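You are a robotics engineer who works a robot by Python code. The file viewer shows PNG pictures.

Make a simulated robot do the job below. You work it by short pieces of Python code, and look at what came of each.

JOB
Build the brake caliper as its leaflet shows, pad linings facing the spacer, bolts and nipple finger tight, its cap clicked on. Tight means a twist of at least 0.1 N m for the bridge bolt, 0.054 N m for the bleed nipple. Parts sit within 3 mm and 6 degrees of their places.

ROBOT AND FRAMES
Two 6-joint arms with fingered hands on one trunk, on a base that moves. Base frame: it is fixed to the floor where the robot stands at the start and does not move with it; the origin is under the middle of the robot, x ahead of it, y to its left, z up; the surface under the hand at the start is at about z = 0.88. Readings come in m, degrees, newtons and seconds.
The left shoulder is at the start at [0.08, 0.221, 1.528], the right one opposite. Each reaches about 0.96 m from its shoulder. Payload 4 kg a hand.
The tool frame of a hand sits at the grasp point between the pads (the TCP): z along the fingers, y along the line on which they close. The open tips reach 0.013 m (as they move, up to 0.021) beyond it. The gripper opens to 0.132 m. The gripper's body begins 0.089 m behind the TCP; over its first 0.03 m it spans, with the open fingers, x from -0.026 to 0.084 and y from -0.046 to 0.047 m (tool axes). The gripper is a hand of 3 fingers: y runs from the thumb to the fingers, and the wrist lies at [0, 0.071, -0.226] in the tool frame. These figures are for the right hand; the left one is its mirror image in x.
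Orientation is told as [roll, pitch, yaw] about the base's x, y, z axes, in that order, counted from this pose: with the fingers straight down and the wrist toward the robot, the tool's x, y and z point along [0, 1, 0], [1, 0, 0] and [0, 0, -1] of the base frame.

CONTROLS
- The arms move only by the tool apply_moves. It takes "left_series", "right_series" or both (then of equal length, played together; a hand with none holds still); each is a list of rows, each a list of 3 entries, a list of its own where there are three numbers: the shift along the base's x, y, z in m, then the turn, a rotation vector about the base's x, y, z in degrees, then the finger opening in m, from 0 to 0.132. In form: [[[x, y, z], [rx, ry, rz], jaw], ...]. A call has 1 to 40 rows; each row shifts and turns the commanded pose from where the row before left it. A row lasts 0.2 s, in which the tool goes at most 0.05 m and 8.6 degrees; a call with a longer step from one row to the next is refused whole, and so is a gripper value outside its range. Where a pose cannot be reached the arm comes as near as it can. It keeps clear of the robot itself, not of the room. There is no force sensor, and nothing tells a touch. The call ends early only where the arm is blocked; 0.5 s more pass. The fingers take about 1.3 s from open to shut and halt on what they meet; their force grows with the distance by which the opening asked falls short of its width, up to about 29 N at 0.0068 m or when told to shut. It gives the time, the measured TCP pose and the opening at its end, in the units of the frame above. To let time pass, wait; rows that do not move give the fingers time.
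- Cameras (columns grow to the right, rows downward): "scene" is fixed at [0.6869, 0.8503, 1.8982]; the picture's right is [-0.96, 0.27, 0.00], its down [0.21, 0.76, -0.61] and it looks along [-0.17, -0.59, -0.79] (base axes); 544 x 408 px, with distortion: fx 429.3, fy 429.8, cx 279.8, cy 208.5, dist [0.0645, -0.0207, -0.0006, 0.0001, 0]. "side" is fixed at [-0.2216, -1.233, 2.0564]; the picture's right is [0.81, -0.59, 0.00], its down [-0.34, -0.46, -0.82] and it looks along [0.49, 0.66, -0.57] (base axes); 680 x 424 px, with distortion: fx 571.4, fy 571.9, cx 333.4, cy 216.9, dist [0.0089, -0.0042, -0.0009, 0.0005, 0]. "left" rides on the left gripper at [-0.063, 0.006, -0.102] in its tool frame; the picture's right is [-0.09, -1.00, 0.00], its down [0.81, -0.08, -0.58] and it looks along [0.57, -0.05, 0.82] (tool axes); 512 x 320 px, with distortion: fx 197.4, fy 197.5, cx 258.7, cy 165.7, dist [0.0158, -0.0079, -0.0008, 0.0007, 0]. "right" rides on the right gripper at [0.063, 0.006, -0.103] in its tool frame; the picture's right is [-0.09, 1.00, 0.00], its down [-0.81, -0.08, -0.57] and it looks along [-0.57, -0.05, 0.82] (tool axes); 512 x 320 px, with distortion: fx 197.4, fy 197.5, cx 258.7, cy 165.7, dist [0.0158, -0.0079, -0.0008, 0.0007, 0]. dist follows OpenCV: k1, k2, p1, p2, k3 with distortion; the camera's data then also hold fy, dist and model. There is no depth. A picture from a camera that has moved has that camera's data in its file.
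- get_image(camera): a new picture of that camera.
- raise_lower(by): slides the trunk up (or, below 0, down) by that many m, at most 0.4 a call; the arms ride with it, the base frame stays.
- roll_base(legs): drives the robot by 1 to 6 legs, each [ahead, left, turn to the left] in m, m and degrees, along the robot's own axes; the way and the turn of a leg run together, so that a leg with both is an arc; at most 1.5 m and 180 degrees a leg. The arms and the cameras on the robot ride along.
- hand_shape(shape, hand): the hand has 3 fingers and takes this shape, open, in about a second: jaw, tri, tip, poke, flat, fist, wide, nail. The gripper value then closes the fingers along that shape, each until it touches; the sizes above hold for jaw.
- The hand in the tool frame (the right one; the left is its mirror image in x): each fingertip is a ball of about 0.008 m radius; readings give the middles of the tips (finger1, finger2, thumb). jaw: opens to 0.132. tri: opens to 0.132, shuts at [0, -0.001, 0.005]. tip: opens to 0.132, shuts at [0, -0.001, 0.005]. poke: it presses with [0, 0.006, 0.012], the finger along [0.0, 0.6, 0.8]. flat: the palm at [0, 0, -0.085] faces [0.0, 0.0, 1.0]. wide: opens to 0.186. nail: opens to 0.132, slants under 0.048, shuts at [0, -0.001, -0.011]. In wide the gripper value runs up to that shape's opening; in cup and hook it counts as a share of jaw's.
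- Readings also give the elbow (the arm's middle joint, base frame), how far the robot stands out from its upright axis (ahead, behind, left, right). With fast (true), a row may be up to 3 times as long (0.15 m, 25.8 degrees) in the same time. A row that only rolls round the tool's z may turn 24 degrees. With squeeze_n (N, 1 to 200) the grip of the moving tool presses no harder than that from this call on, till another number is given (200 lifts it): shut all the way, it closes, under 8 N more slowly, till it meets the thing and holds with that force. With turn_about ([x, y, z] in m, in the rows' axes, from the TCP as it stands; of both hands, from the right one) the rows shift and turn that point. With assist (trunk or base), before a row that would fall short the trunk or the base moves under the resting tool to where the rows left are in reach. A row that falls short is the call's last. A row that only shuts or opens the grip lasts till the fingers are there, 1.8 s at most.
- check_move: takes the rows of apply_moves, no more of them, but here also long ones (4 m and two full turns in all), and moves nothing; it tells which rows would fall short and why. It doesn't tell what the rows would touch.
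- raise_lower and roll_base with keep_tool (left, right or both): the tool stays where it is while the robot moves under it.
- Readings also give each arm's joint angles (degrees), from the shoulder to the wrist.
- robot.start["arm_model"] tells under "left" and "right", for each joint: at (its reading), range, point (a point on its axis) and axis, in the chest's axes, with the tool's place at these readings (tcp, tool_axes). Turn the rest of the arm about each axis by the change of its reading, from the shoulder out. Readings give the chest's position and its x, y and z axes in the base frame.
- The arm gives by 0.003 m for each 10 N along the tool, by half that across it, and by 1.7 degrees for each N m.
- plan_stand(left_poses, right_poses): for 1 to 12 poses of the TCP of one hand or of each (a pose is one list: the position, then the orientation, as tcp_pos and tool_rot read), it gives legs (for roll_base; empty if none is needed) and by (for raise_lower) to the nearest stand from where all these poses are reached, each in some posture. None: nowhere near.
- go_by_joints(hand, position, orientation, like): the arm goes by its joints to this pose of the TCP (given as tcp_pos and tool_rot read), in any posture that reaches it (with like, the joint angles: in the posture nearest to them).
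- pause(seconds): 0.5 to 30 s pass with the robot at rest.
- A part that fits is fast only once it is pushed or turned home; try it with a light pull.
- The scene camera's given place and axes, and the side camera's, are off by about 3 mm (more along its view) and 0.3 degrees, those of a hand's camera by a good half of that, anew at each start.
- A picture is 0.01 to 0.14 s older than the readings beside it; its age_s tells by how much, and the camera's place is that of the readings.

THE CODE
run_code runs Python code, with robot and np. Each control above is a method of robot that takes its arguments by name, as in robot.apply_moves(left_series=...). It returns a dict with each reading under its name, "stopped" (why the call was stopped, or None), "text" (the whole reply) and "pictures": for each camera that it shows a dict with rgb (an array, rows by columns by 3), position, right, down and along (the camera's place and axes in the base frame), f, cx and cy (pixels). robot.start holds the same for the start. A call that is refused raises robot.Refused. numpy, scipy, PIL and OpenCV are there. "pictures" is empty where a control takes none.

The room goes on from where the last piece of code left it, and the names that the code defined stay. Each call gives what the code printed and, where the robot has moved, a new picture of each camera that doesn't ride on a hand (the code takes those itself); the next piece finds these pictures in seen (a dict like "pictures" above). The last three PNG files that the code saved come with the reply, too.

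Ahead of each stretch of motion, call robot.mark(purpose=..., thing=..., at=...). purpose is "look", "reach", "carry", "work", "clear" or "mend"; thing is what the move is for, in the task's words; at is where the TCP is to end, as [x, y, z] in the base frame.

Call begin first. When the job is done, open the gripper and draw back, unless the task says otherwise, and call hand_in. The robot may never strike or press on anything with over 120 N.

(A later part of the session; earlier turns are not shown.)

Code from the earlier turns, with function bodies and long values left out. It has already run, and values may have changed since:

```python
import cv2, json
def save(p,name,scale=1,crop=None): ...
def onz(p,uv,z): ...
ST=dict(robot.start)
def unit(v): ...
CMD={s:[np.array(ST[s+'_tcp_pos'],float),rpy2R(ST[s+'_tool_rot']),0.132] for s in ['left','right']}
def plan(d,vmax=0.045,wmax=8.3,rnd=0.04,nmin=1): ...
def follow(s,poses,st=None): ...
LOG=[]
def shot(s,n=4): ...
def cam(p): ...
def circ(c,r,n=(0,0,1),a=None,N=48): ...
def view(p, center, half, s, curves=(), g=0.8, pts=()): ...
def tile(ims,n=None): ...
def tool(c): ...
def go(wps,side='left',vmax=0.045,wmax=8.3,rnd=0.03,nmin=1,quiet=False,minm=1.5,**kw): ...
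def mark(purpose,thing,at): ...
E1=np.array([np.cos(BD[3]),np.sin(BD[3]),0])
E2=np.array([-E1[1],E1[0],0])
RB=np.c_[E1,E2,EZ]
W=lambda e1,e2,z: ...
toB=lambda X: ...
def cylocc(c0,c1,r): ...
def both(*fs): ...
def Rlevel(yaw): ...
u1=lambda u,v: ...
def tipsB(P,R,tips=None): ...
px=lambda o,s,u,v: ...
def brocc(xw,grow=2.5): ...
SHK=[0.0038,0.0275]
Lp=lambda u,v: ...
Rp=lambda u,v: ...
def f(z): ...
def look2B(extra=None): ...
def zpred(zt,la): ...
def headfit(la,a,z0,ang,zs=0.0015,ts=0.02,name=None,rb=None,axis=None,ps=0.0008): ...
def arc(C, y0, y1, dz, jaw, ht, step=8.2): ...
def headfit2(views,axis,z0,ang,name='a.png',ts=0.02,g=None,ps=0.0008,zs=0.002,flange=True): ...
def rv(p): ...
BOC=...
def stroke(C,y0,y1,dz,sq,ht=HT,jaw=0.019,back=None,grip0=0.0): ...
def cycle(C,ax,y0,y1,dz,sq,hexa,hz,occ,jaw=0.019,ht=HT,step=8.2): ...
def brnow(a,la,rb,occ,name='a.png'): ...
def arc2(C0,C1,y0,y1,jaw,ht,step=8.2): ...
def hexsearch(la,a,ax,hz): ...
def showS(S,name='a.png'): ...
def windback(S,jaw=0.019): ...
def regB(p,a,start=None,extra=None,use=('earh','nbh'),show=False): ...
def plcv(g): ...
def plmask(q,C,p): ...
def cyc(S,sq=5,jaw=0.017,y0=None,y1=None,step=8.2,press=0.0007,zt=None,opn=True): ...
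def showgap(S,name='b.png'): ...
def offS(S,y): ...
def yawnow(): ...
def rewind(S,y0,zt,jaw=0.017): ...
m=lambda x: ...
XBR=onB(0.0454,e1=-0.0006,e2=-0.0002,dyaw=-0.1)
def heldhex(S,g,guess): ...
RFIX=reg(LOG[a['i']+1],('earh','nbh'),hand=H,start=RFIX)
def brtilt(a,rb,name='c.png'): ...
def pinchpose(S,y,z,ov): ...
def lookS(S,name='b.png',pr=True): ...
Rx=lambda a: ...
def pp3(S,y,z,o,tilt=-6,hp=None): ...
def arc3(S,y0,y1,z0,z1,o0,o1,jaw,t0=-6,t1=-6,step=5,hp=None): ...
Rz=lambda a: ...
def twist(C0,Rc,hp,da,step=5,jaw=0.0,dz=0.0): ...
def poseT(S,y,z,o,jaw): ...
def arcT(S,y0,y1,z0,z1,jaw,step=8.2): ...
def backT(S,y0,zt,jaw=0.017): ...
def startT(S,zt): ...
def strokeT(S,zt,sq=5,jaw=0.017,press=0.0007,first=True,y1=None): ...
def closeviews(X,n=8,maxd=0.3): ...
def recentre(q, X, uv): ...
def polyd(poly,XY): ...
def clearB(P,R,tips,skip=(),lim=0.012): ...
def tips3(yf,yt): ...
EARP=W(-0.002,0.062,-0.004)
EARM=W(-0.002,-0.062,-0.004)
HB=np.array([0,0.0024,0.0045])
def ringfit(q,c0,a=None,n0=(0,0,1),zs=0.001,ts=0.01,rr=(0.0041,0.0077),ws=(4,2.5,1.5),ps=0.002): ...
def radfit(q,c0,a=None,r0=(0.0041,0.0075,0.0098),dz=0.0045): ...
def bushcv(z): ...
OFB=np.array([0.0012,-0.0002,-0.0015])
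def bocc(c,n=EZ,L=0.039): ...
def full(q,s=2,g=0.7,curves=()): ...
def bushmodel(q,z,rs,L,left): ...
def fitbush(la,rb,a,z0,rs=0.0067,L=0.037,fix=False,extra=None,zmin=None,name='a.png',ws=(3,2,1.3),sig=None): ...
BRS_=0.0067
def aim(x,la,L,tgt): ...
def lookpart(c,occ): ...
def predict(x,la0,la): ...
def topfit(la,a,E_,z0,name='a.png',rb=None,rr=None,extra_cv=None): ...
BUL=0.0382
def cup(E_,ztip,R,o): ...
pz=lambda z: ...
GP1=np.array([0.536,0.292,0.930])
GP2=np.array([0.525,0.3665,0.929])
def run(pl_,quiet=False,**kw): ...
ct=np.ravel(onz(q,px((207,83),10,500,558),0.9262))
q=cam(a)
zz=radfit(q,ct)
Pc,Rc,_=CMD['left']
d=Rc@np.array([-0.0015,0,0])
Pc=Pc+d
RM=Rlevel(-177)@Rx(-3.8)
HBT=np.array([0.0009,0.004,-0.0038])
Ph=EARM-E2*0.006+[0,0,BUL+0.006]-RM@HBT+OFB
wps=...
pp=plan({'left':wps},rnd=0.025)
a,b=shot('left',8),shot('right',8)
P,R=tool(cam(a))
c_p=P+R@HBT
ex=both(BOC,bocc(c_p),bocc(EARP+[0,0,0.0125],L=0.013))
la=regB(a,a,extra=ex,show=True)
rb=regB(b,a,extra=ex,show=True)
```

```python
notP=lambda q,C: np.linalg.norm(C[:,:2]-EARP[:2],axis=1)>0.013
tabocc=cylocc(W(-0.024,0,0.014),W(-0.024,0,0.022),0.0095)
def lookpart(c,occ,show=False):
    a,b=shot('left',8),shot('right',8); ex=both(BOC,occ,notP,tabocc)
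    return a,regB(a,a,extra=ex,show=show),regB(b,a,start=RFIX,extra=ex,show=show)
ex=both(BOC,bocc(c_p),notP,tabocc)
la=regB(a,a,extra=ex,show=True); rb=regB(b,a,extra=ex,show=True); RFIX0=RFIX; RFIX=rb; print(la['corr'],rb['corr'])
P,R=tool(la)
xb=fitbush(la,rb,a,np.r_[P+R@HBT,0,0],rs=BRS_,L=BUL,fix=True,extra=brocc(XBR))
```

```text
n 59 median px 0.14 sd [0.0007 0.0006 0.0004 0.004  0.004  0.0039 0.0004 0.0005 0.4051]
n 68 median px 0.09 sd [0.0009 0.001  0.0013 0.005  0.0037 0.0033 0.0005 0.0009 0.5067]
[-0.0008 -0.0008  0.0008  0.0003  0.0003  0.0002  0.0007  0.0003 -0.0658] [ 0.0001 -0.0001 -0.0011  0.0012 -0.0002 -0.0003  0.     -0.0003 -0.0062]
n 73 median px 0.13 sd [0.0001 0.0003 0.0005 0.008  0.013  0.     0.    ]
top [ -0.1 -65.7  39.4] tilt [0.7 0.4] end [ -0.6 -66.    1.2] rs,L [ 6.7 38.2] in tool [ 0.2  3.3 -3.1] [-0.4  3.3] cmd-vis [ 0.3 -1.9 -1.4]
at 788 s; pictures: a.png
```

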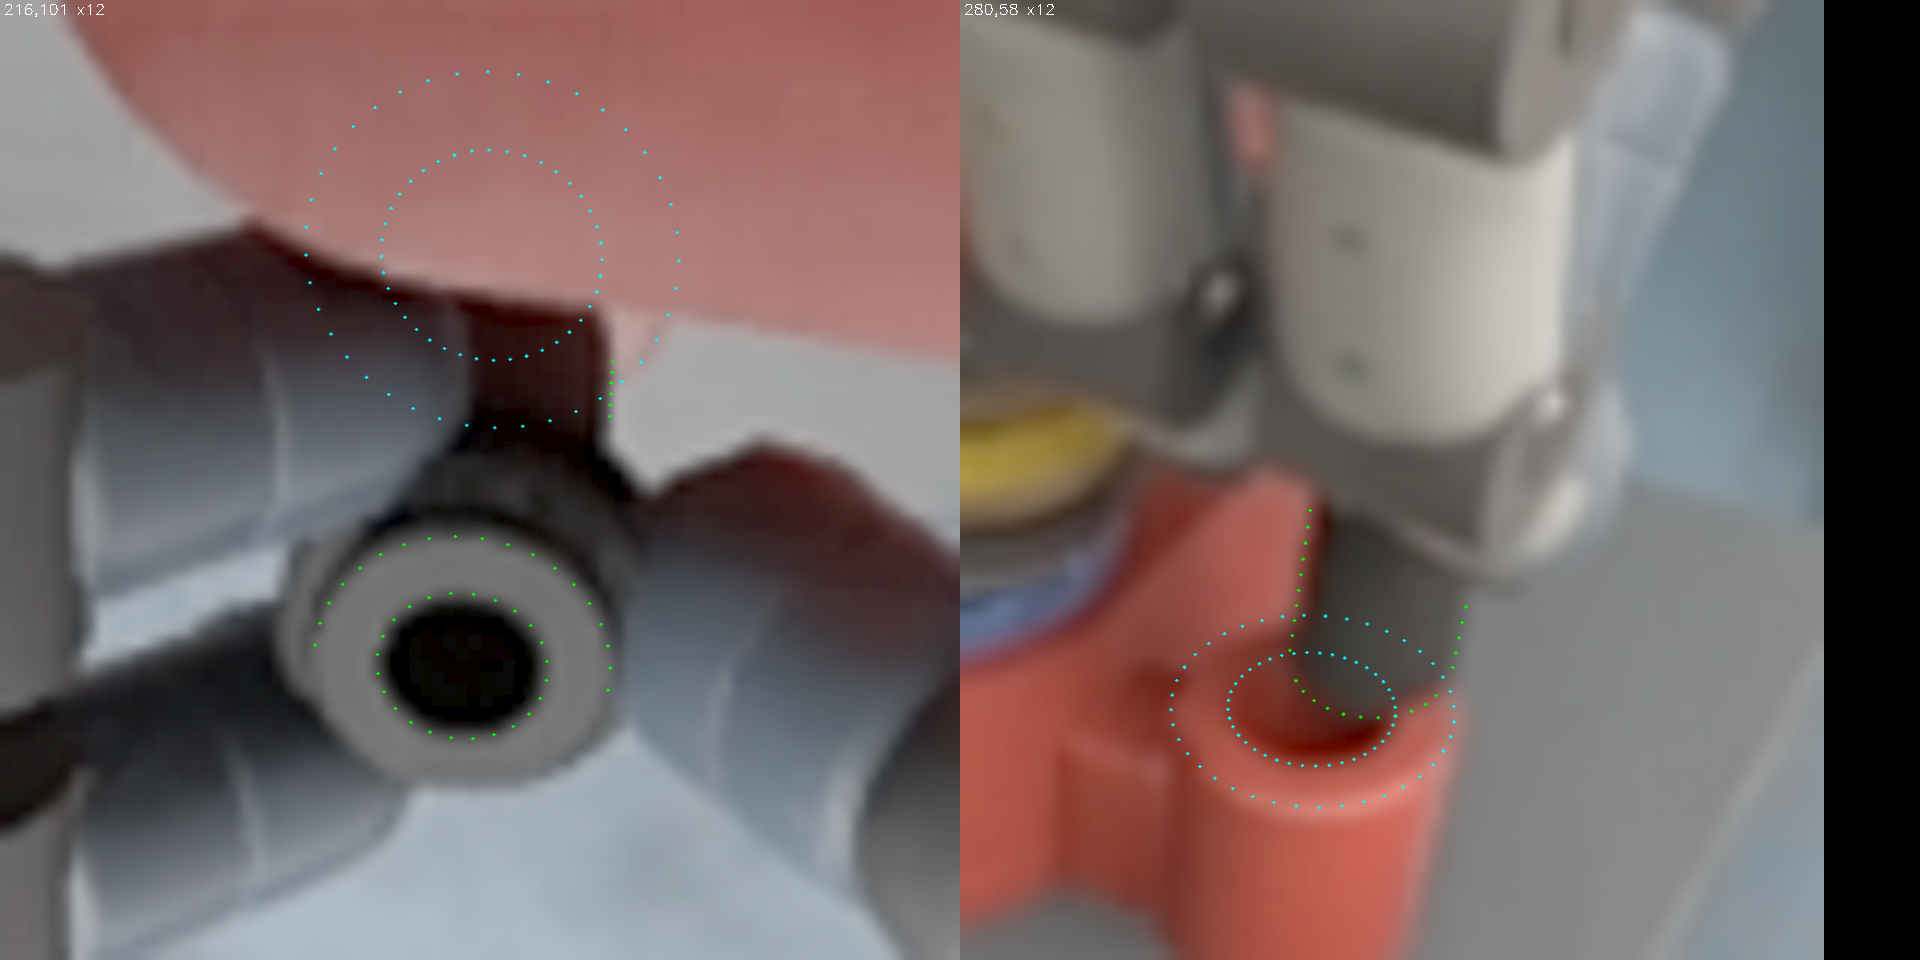

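```python
Pn,Rn=aim(xb,la,BUL,EARM+[0,0,0.0025])
go([(Pn+[0,0,0.001],Rn,0.0,0.003),(Pn,Rn,0.0,0.003)],rnd=0.001,nmin=3)
la0=la; c_p=EARM+[0,0,0.0025+BUL]
a,la,rb=lookpart(c_p,bocc(c_p)); print(la['corr'],rb['corr'])
xb=fitbush(la,rb,a,predict(xb,la0,la),rs=BRS_,L=BUL,fix=True,extra=brocc(XBR)); P,R=tool(la); print(clearB(P,R,ST['left_fingertips']),clearB(P-[0,0,0.024],R,ST['left_fingertips']))
```

```text
left pos [ 0.5986 -0.127   0.9633] rot [-0.3, -3.3, -177.1] err mm [ 0.2 -0.2  1.7] deg [-0.2  0.2 -0.1] open 0.0102 q [-41.2, 24.3, 0.0, 65.6, -27.6, -64.6, -129.5] t 789.1
[-0.0006 -0.0019  0.0005  0.0003  0.0001  0.0004  0.0005  0.0004  0.0107] [-0.      0.0001 -0.      0.0005 -0.0002 -0.0005 -0.0001 -0.0002 -0.0522]
n 67 median px 0.11 sd [0.0001 0.0005 0.0009 0.0281 0.0284 0.     0.    ]
top [ -3.1 -63.   36.2] tilt [2.7 0.2] end [ -4.9 -63.1  -2. ] rs,L [ 6.7 38.2] in tool [ 0.8  3.3 -2.1] [-0.8  0.5] cmd-vis [ 1.3 -1.4 -1.9]
{'bridge': 2.3, 'stack': 0.7, 'post-': 8.3} {'bridge': 6.9, 'stack': 0.7, 'body': 3.1, 'post-': 5.1, 'ear-': 0.2}
at 789 s; pictures: scene, side, a.png
```

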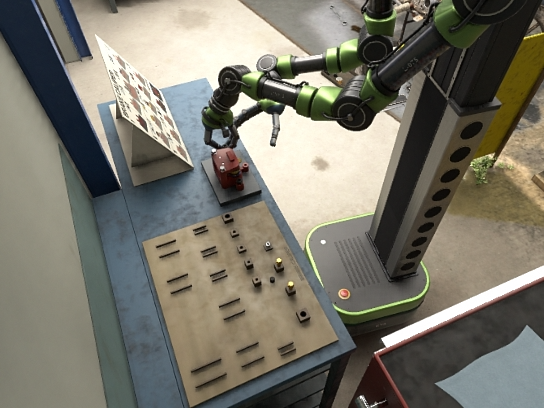

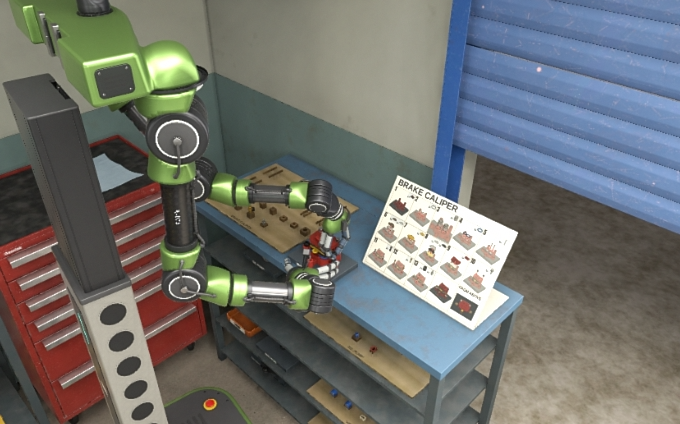

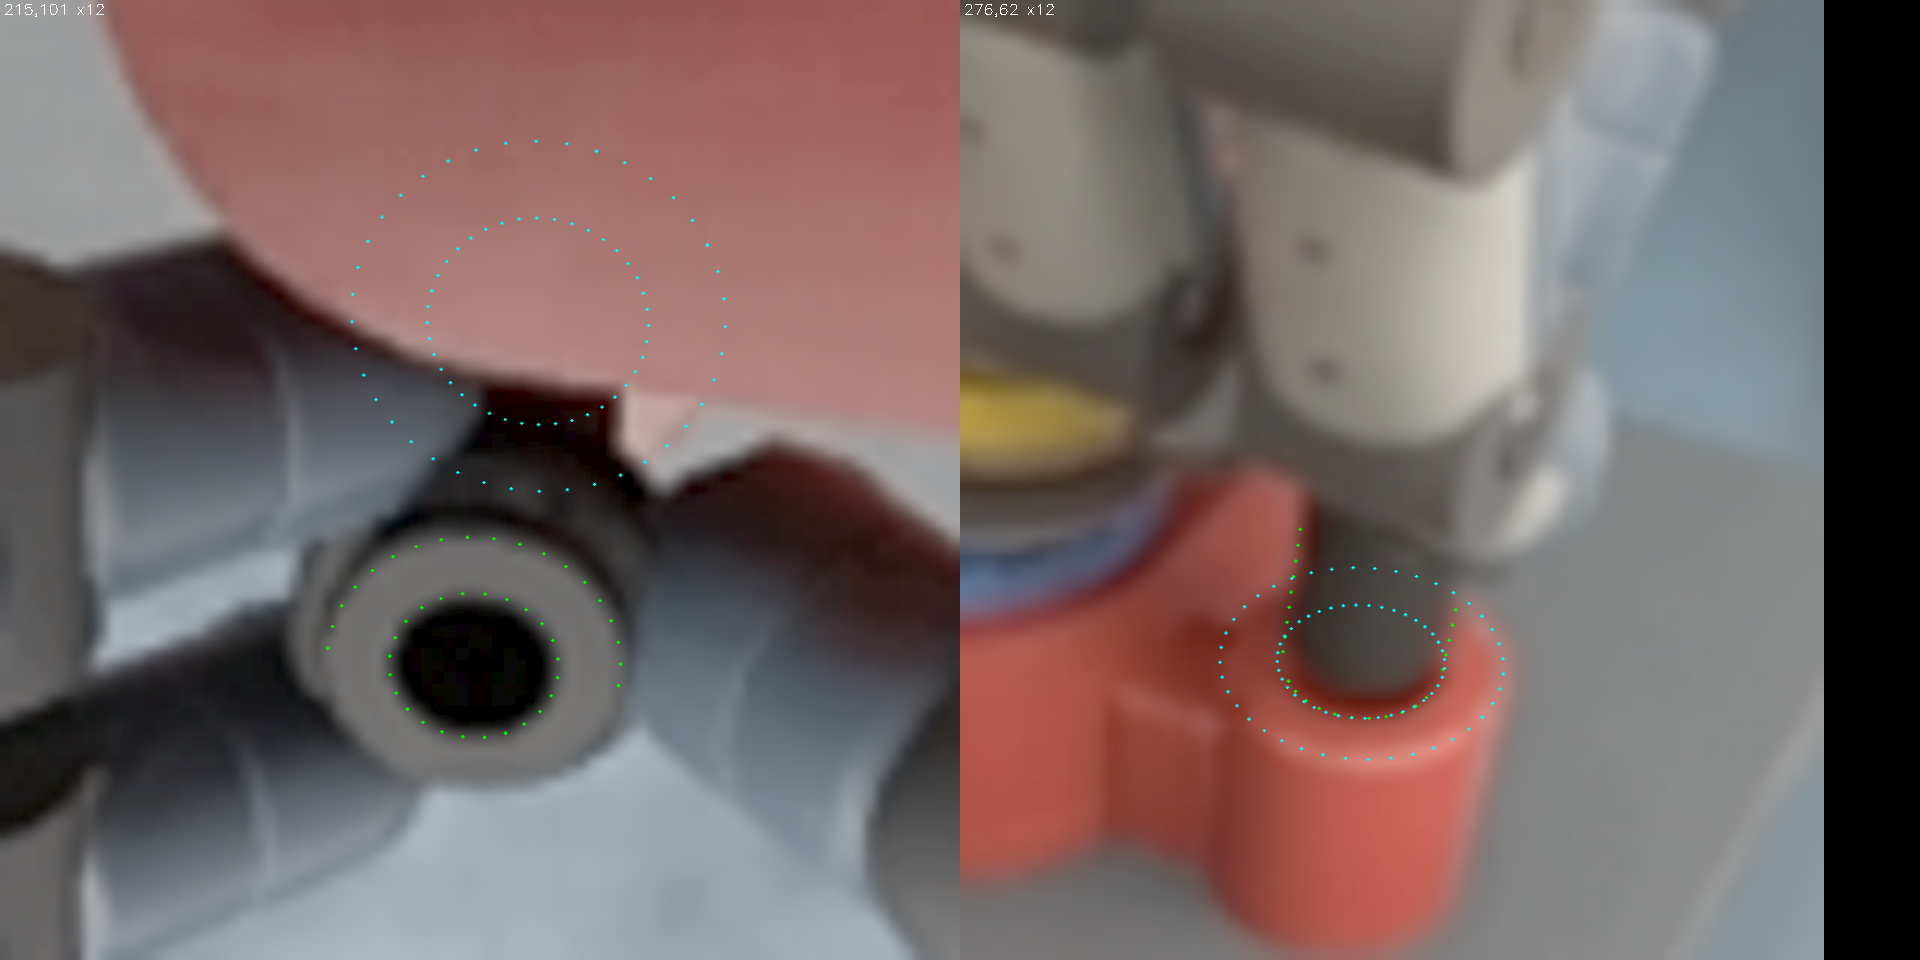

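```python
P,R=tool(la); nT=unit([np.radians(-0.4),np.radians(3.3),-1]); cT=np.array([0.0002,0.0033,-0.0031])
n_=R@nT; xr=np.r_[P+R@cT,n_[:2]/n_[2],BRS_,BUL]
print(toB(xr[:3])*1e3,np.degrees(RB.T@n_)[:2],toB(xr[:3]-n_*BUL)*1e3)
save(tile([view(q,xr[:3]-n_*0.03,h,s_,[np.vstack([C[k] for C,cl,k in bushmodel(q,xr[:5],BRS_,BUL,True)]),circ(EARM,0.0071),circ(EARM,0.012)],g=0.7) for q,h,s_ in((la,(30,30),15),(rb,(22,22),20))]),'a.png')
```

```text
[ -3.0089 -62.4055  37.1717] [-0.0846  0.1411] [ -2.9525 -62.4996  -1.0281]
at 789 s; pictures: a.png
```

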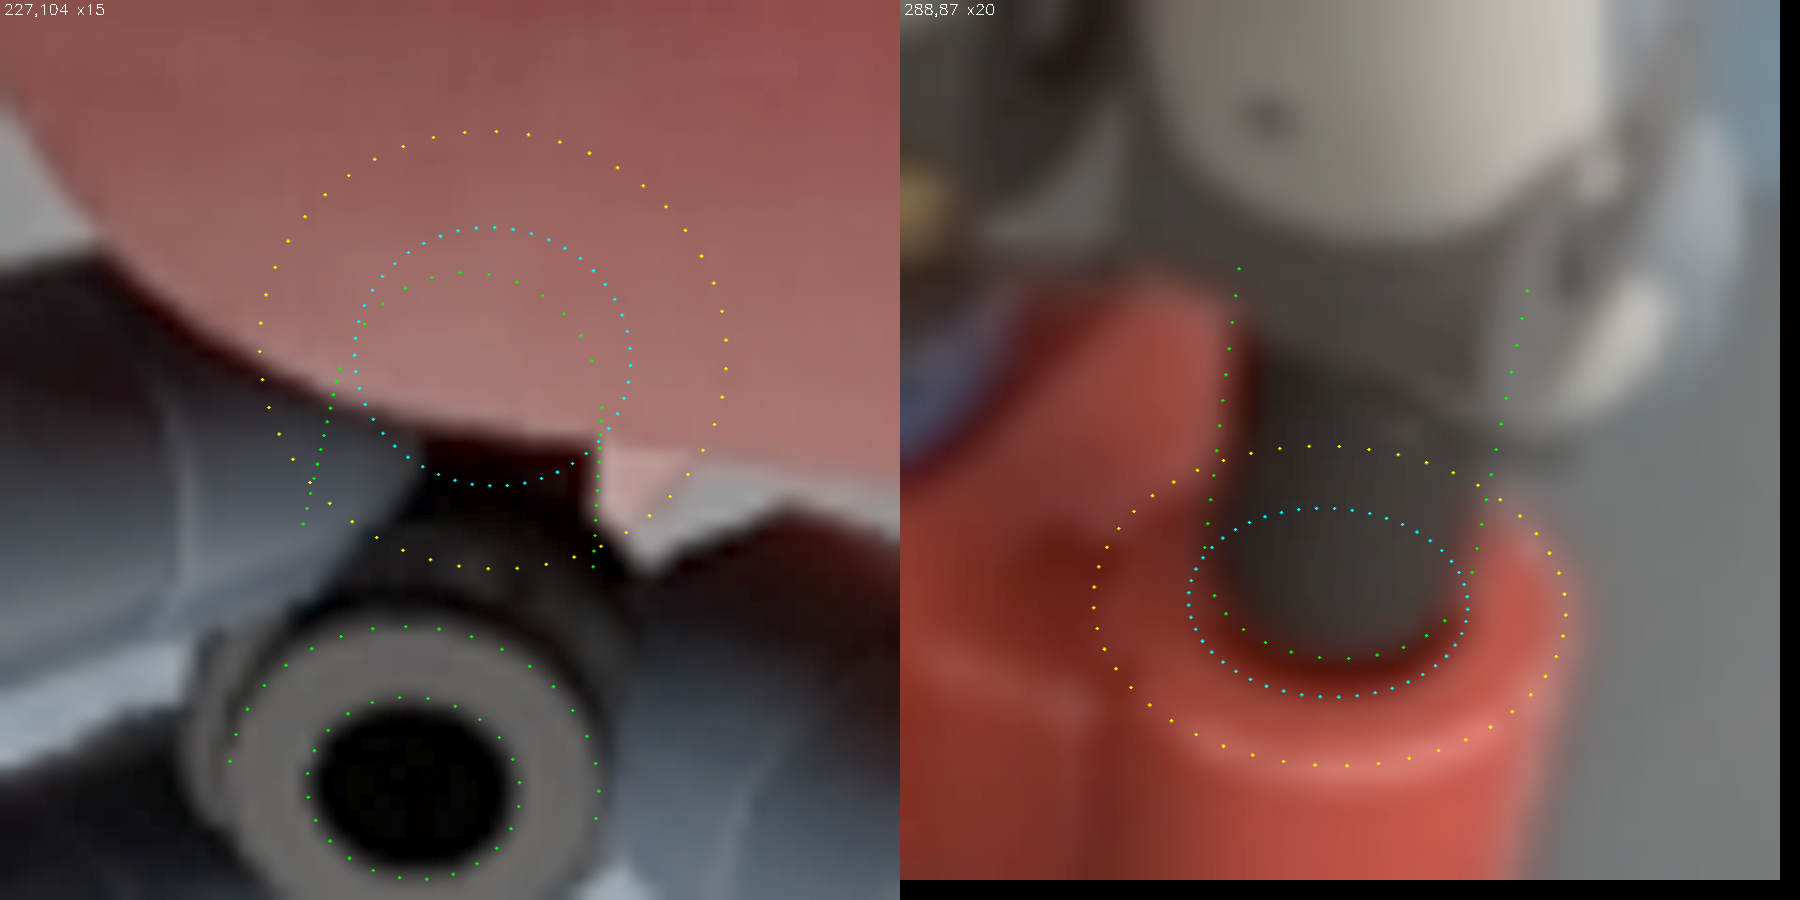

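```python
Pc,Rc,_=CMD['left']; Pn=Pc+E1*0.0008+E2*0.0004
go([(Pn-[0,0,0.0015],Rc,0.0,0.002),(Pn-[0,0,0.006],Rc,0.0,0.002),(Pn-[0,0,0.012],Rc,0.0,0.003)],rnd=0.001)
c_p=EARM+[0,0,BUL-0.009]; a,la,rb=lookpart(c_p,bocc(c_p)); P,R=tool(la); print(toB(P+R@cT)*1e3,(CMD['left'][0]-P)*1e3)
z2=topfit(la,a,EARM,c_p[2],rb=rb); print(ST['left_fingertips'],R.T@(z2-P)*1e3)
```

```text
left pos [ 0.5993 -0.1253  0.9517] rot [-0.3, -3.3, -177.0] err mm [0.2 1.  2.1] deg [-0.2  0.2 -0. ] open 0.0102 q [-41.1, 24.5, 0.0, 63.2, -28.1, -62.7, -128.5] t 790.8
[ -2.2293 -61.5804  25.4201] [ 1.3399 -1.8594 -2.1196]
top [ -2.3 -62.   24.8] tips [[-10.2, -48.5, 17.7], [-13.6, -72.3, 16.9], [12.6, -63.1, 19.0]] cmd-vis [ 1.3 -1.9 -2.1] t 790.8
[[-0.012, 0.012, 0.0052], [0.012, 0.0131, 0.0059], [0.0003, -0.0119, 0.0025]] [ 0.594   3.3042 -2.4433]
at 791 s; pictures: scene, side, a.png
```

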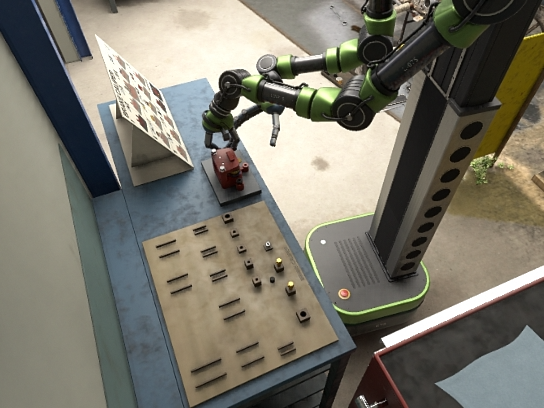

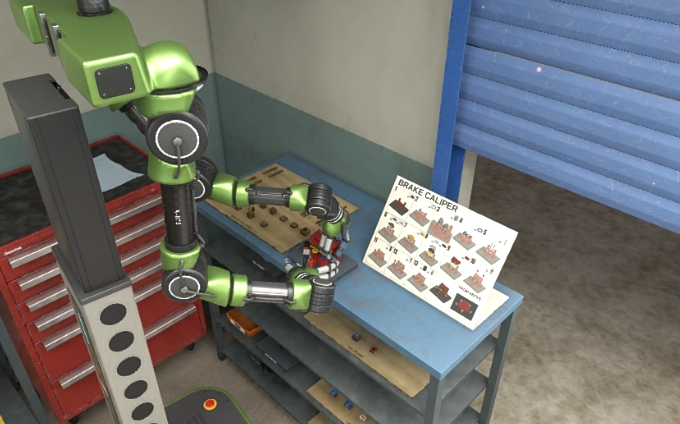

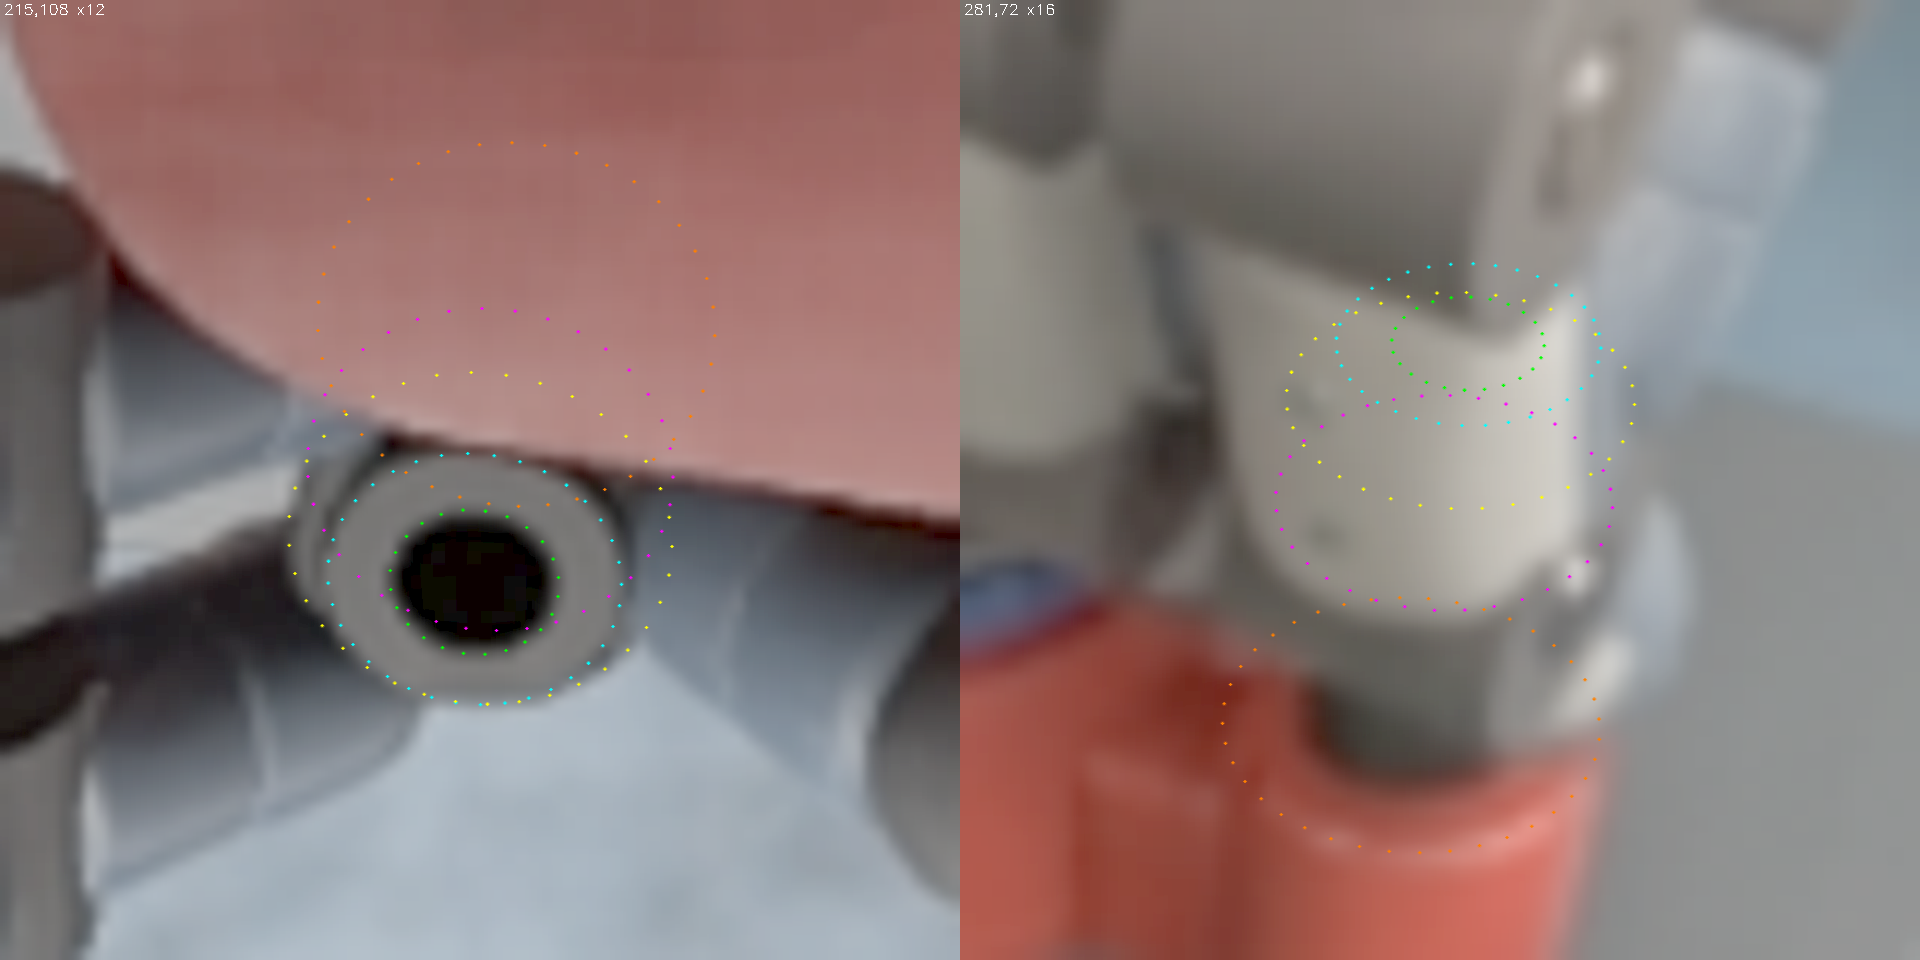

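```python
Pc,Rc,_=CMD['left']; oM=np.array([0.0013,-0.0018,-0.002])-E2*0.001
tc=[[-0.012,0.0075,0.005],[0.012,0.0075,0.005],[0,-0.0085,0.003]]
print(clearB(cup(EARM,0.017,Rc,-E2*0.001),Rc,tc))
pz=lambda z: cup(EARM,z,Rc,oM)
go([(Pc-[0,0,0.0115]-E2*0.0004,Rc,0.0,0.004)],quiet=True); Pc=CMD['left'][0]
mark('work','bush',pz(0.016))
run({'left':[[Pc,Rc,0.019]]},quiet=True)
run({'left':[[pz(0.0125),Rc,0.019],[pz(0.0195),Rc,0.019],[pz(0.0195),Rc,0.003]]},quiet=True,squeeze_n=29)
c_p=EARM+[0,0,0.0127]; a,la,rb=lookpart(c_p,bocc(c_p)); P,R=tool(la); print(tipsB(P,R).tolist(),(CMD['left'][0]-P)*1e3,clearB(P,R,ST['left_fingertips']))
def showear(la,rb,z,name='a.png',cv=None): save(tile([view(q,z-[0,0,0.006],h,s_,cv or bushcv(np.r_[z,0,0])[:4],g=0.6) for q,h,s_ in((la,(40,40),12),(rb,(30,30),16))]),name)
showear(la,rb,c_p)
```

```text
{'bridge': 5.1, 'stack': 0.2, 'body': 8.5, 'post-': 7.7, 'ear-': 10.7}
[[-3.8, -50.2, 19.2], [-5.6, -73.7, 20.3], [6.2, -63.2, 20.6]] [ 1.9956 -2.2509 -1.2393] {'bridge': 3.4, 'stack': -0.4, 'body': 10.3, 'post-': 7.0}
at 796 s; pictures: scene, side, a.png
```

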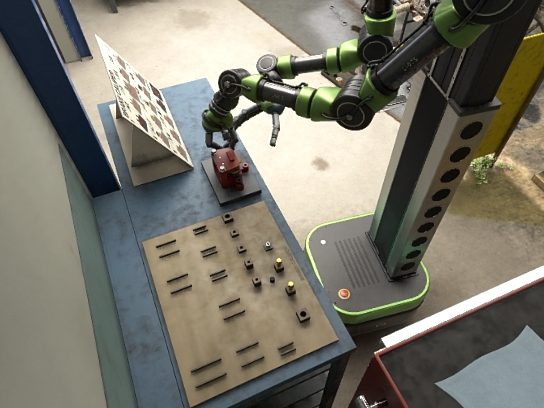

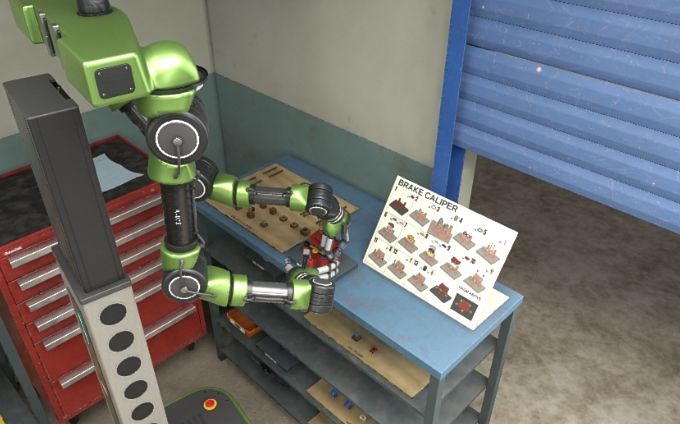

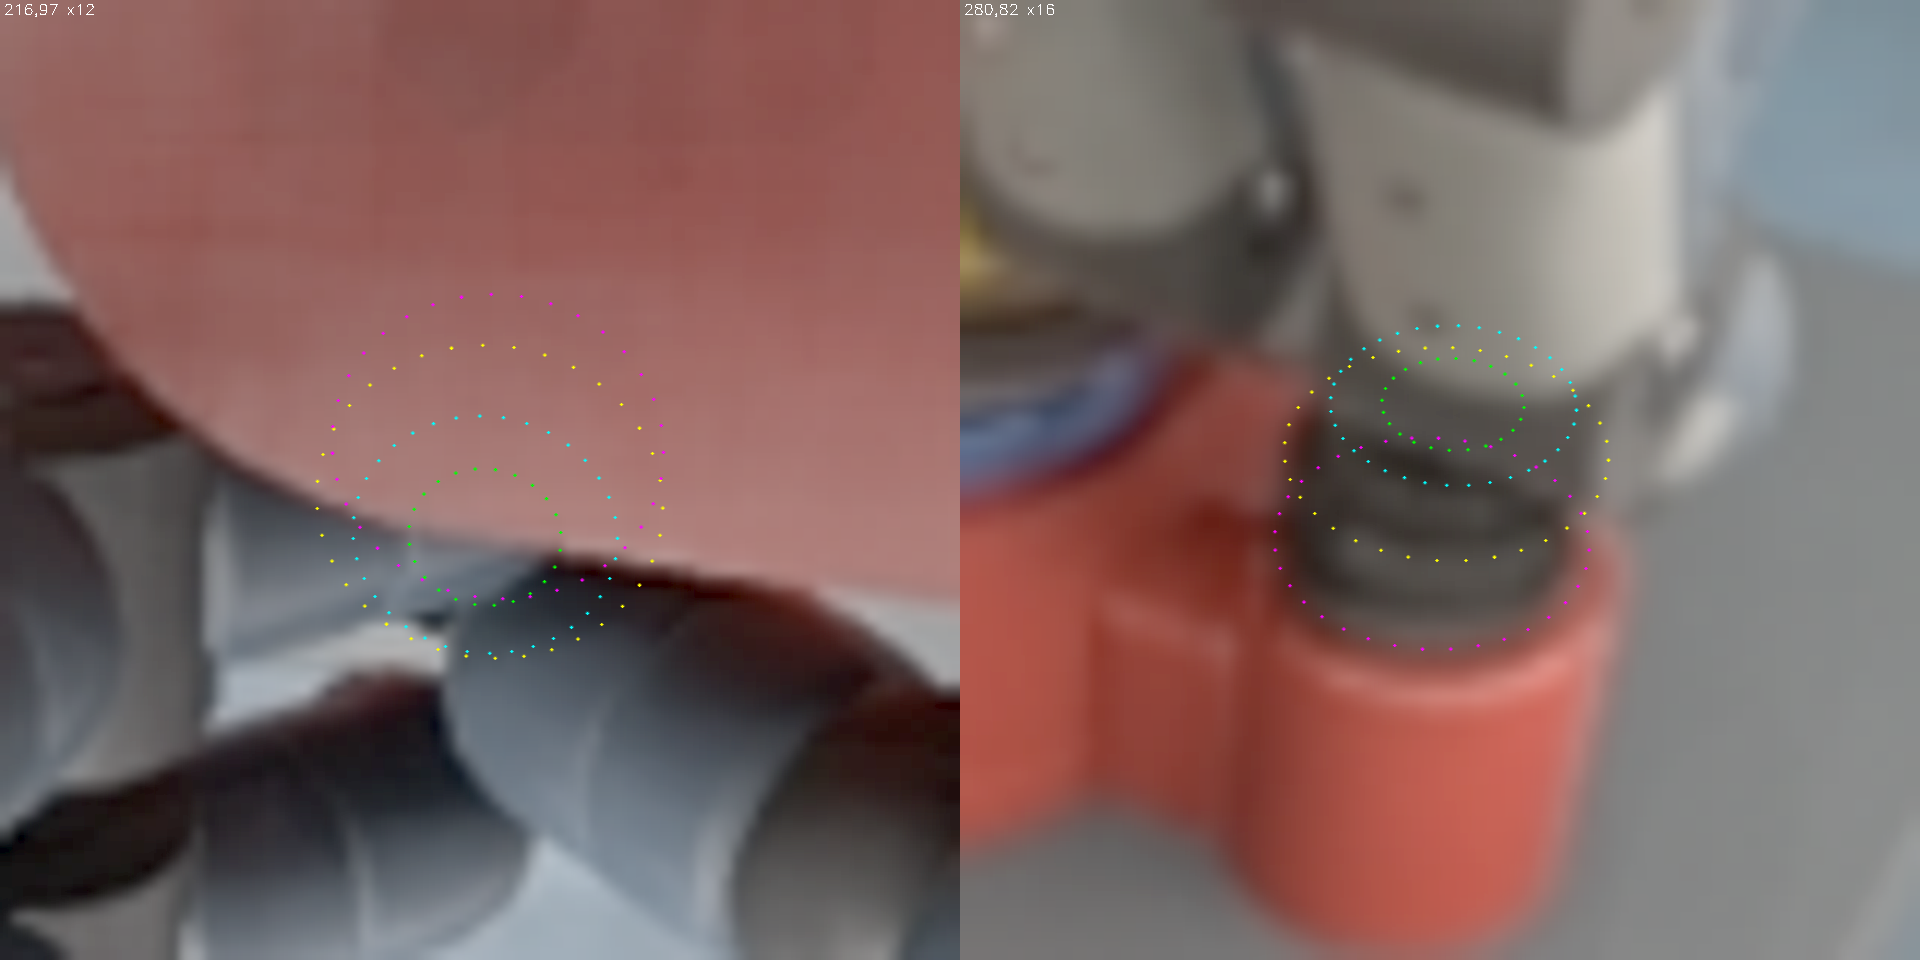

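```python
Pc,Rc,_=CMD['left']; Pc=Pc-E2*0.0006+E1*0.0005
run({'left':[[Pc-[0,0,d_],Rc,0.003] for d_ in (0.003,0.0065,0.0095,0.012,0.0135)]},quiet=True)
a,la,rb=lookpart(c_p,bocc(c_p)); P,R=tool(la); print(tipsB(P,R).tolist(),(CMD['left'][0]-P)*1e3,clearB(P,R,ST['left_fingertips'])); showear(la,rb,c_p)
ims=[]
for X,ids in ((GP1,(116,117,278,50)),(GP2,(227,206,15,323))):
    for i in ids:
        q=cam(LOG[i]); d=np.linalg.norm(q['position']-X); h=int(np.clip(0.036/d*197,24,70)); s_=max(1,int(230/h))
        im=view(q,X-[0,0,0.015],(h,h),s_,g=0.7); cv2.putText(im,str(i),(3,34),0,.6,(0,255,255),1); ims.append(im)
save(tile(ims,4),'b.png')
```

```text
[[-3.3, -51.9, 13.3], [-6.2, -75.3, 13.3], [16.5, -65.9, 12.0]] [-1.8837 -1.6477 -8.8421] {'bridge': 6.5, 'stack': 1.2, 'body': 6.5, 'post-': 9.4, 'ear-': 7.3}
at 797 s; pictures: scene, side, a.png, b.png
```

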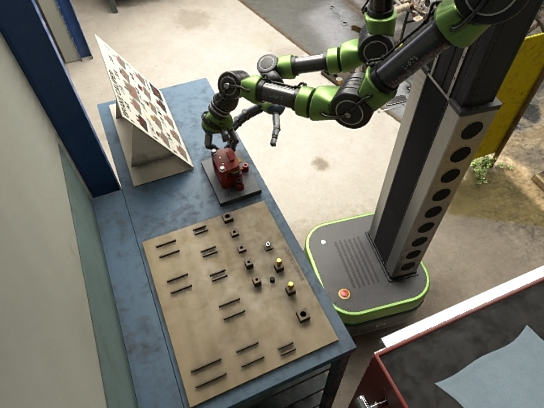

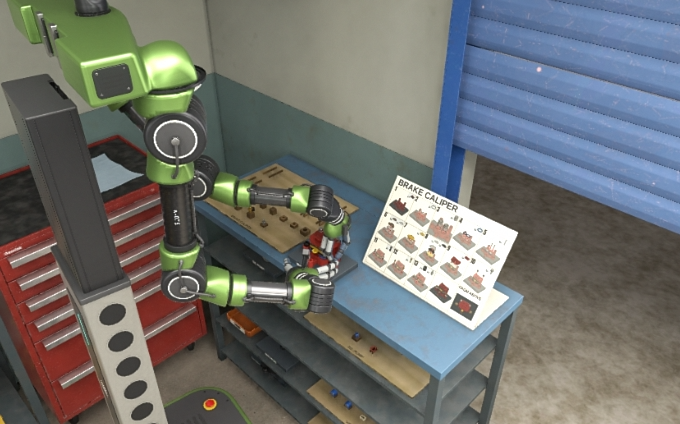

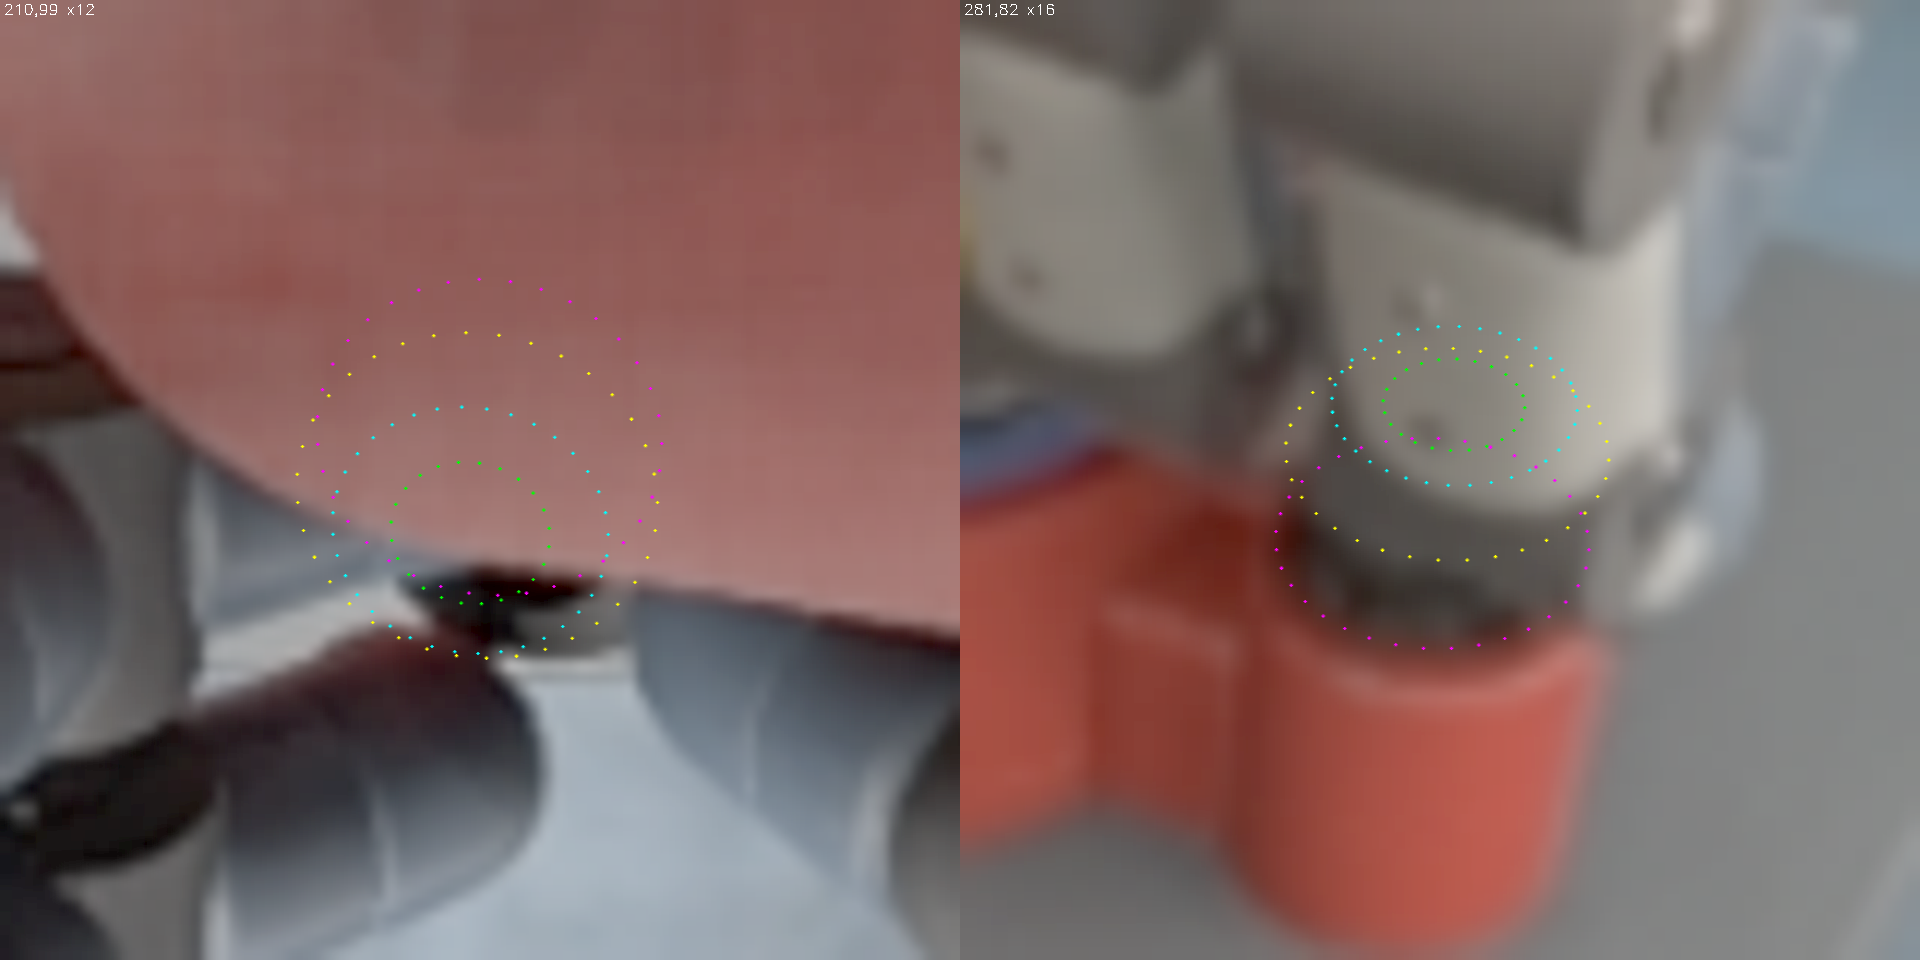

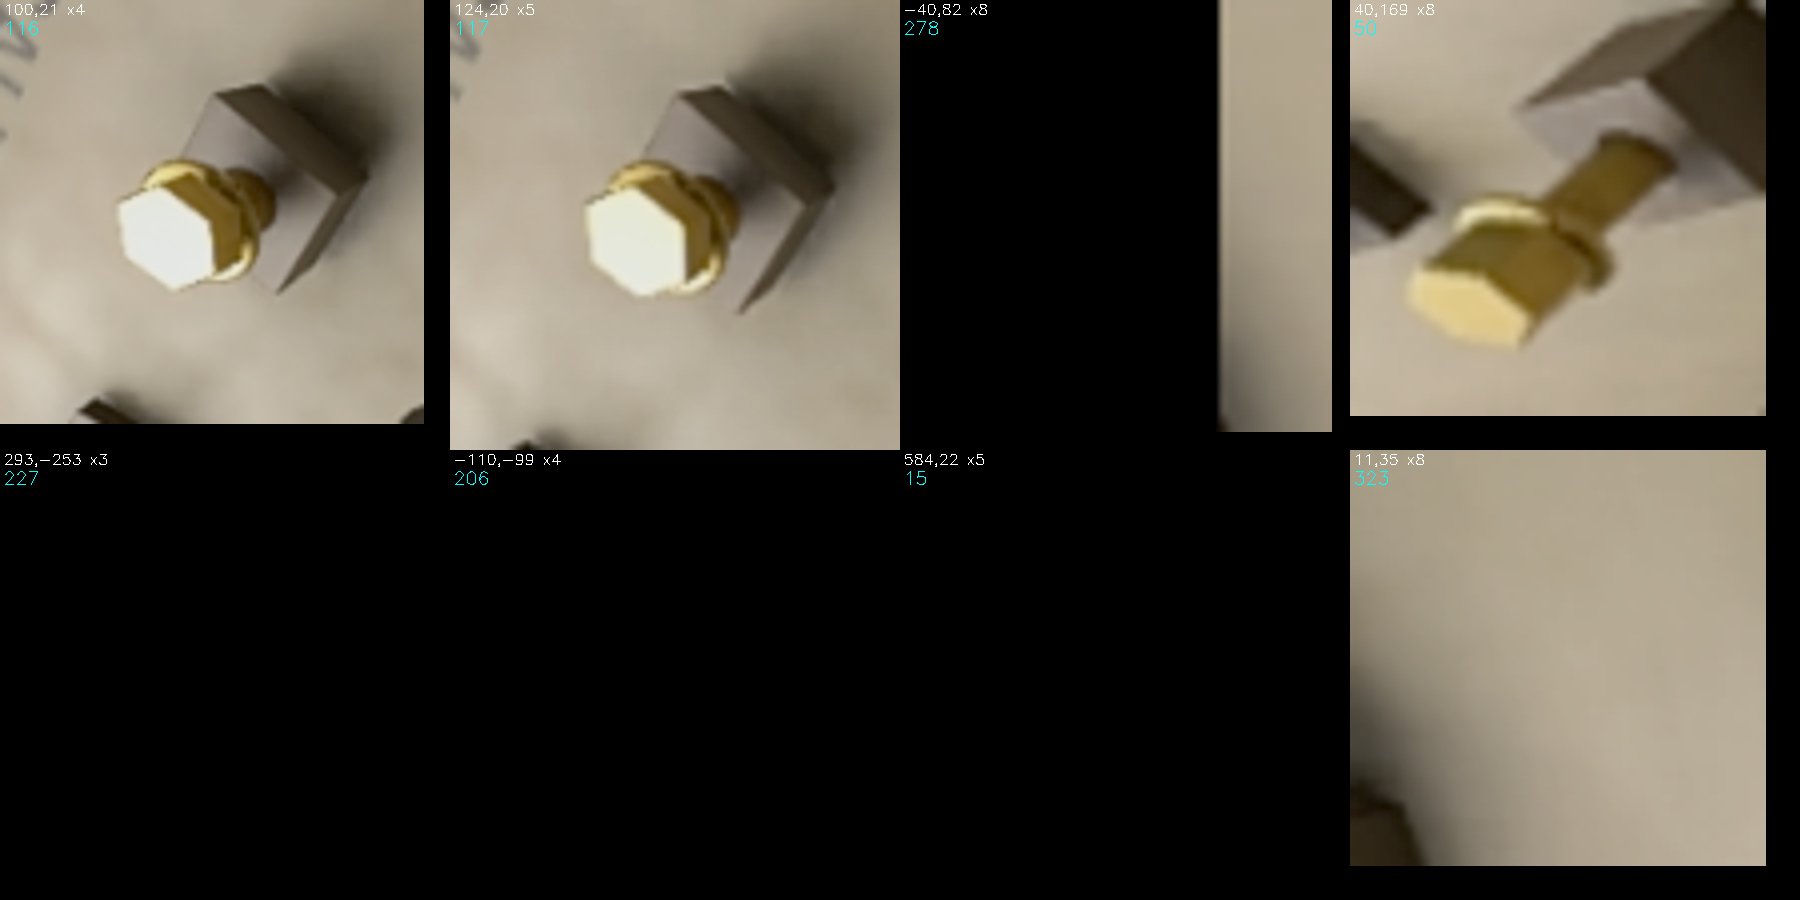

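```python
Pc,Rc,_=CMD['left']
run({'left':[[Pc-[0,0,0.002]+E1*0.0005,Rc,0.003],[Pc-[0,0,0.0037]+E1*0.001,Rc,0.003]]},quiet=True)
a,la,rb=lookpart(c_p,bocc(c_p)); P,R=tool(la); print(tipsB(P,R).tolist(),(CMD['left'][0]-P)*1e3); showear(la,rb,c_p)
print(closeviews(GP1,14)); print(closeviews(GP2,14))
print(SHK)
```

```text
[[-6.1, -51.2, 13.1], [-8.8, -74.9, 13.7], [13.8, -65.5, 12.4]] [  1.7921  -1.4828 -12.9654]
[(0.107, 115, 'left', np.float64(59.0)), (0.107, 116, 'left', np.float64(59.0)), (0.124, 225, 'left', np.float64(24.0)), (0.128, 117, 'left', np.float64(64.0)), (0.133, 226, 'left', np.float64(26.0)), (0.137, 224, 'left', np.float64(27.0)), (0.141, 580, 'left', np.float64(82.0)), (0.17, 48, 'left', np.float64(25.0)), (0.175, 582, 'left', np.float64(26.0)), (0.184, 50, 'left', np.float64(29.0)), (0.187, 46, 'left', np.float64(32.0)), (0.2, 581, 'left', np.float64(32.0)), (0.314, 75, 'right', np.float64(13.0)), (0.314, 77, 'right', np.float64(13.0))]
[(0.032, 227, 'left', np.float64(51.0)), (0.032, 228, 'left', np.float64(51.0)), (0.093, 225, 'left', np.float64(37.0)), (0.102, 226, 'left', np.float64(40.0)), (0.106, 224, 'left', np.float64(41.0)), (0.133, 61, 'left', np.float64(29.0)), (0.143, 49, 'left', np.float64(29.0)), (0.146, 582, 'left', np.float64(38.0)), (0.15, 59, 'left', np.float64(34.0)), (0.159, 48, 'left', np.float64(34.0)), (0.171, 581, 'left', np.float64(44.0)), (0.173, 50, 'left', np.float64(38.0)), (0.178, 46, 'left', np.float64(41.0)), (0.357, 156, 'right', np.float64(13.0))]
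[0.0038, np.float64(0.026454228777338898)]
at 798 s; pictures: scene, side, a.png
```

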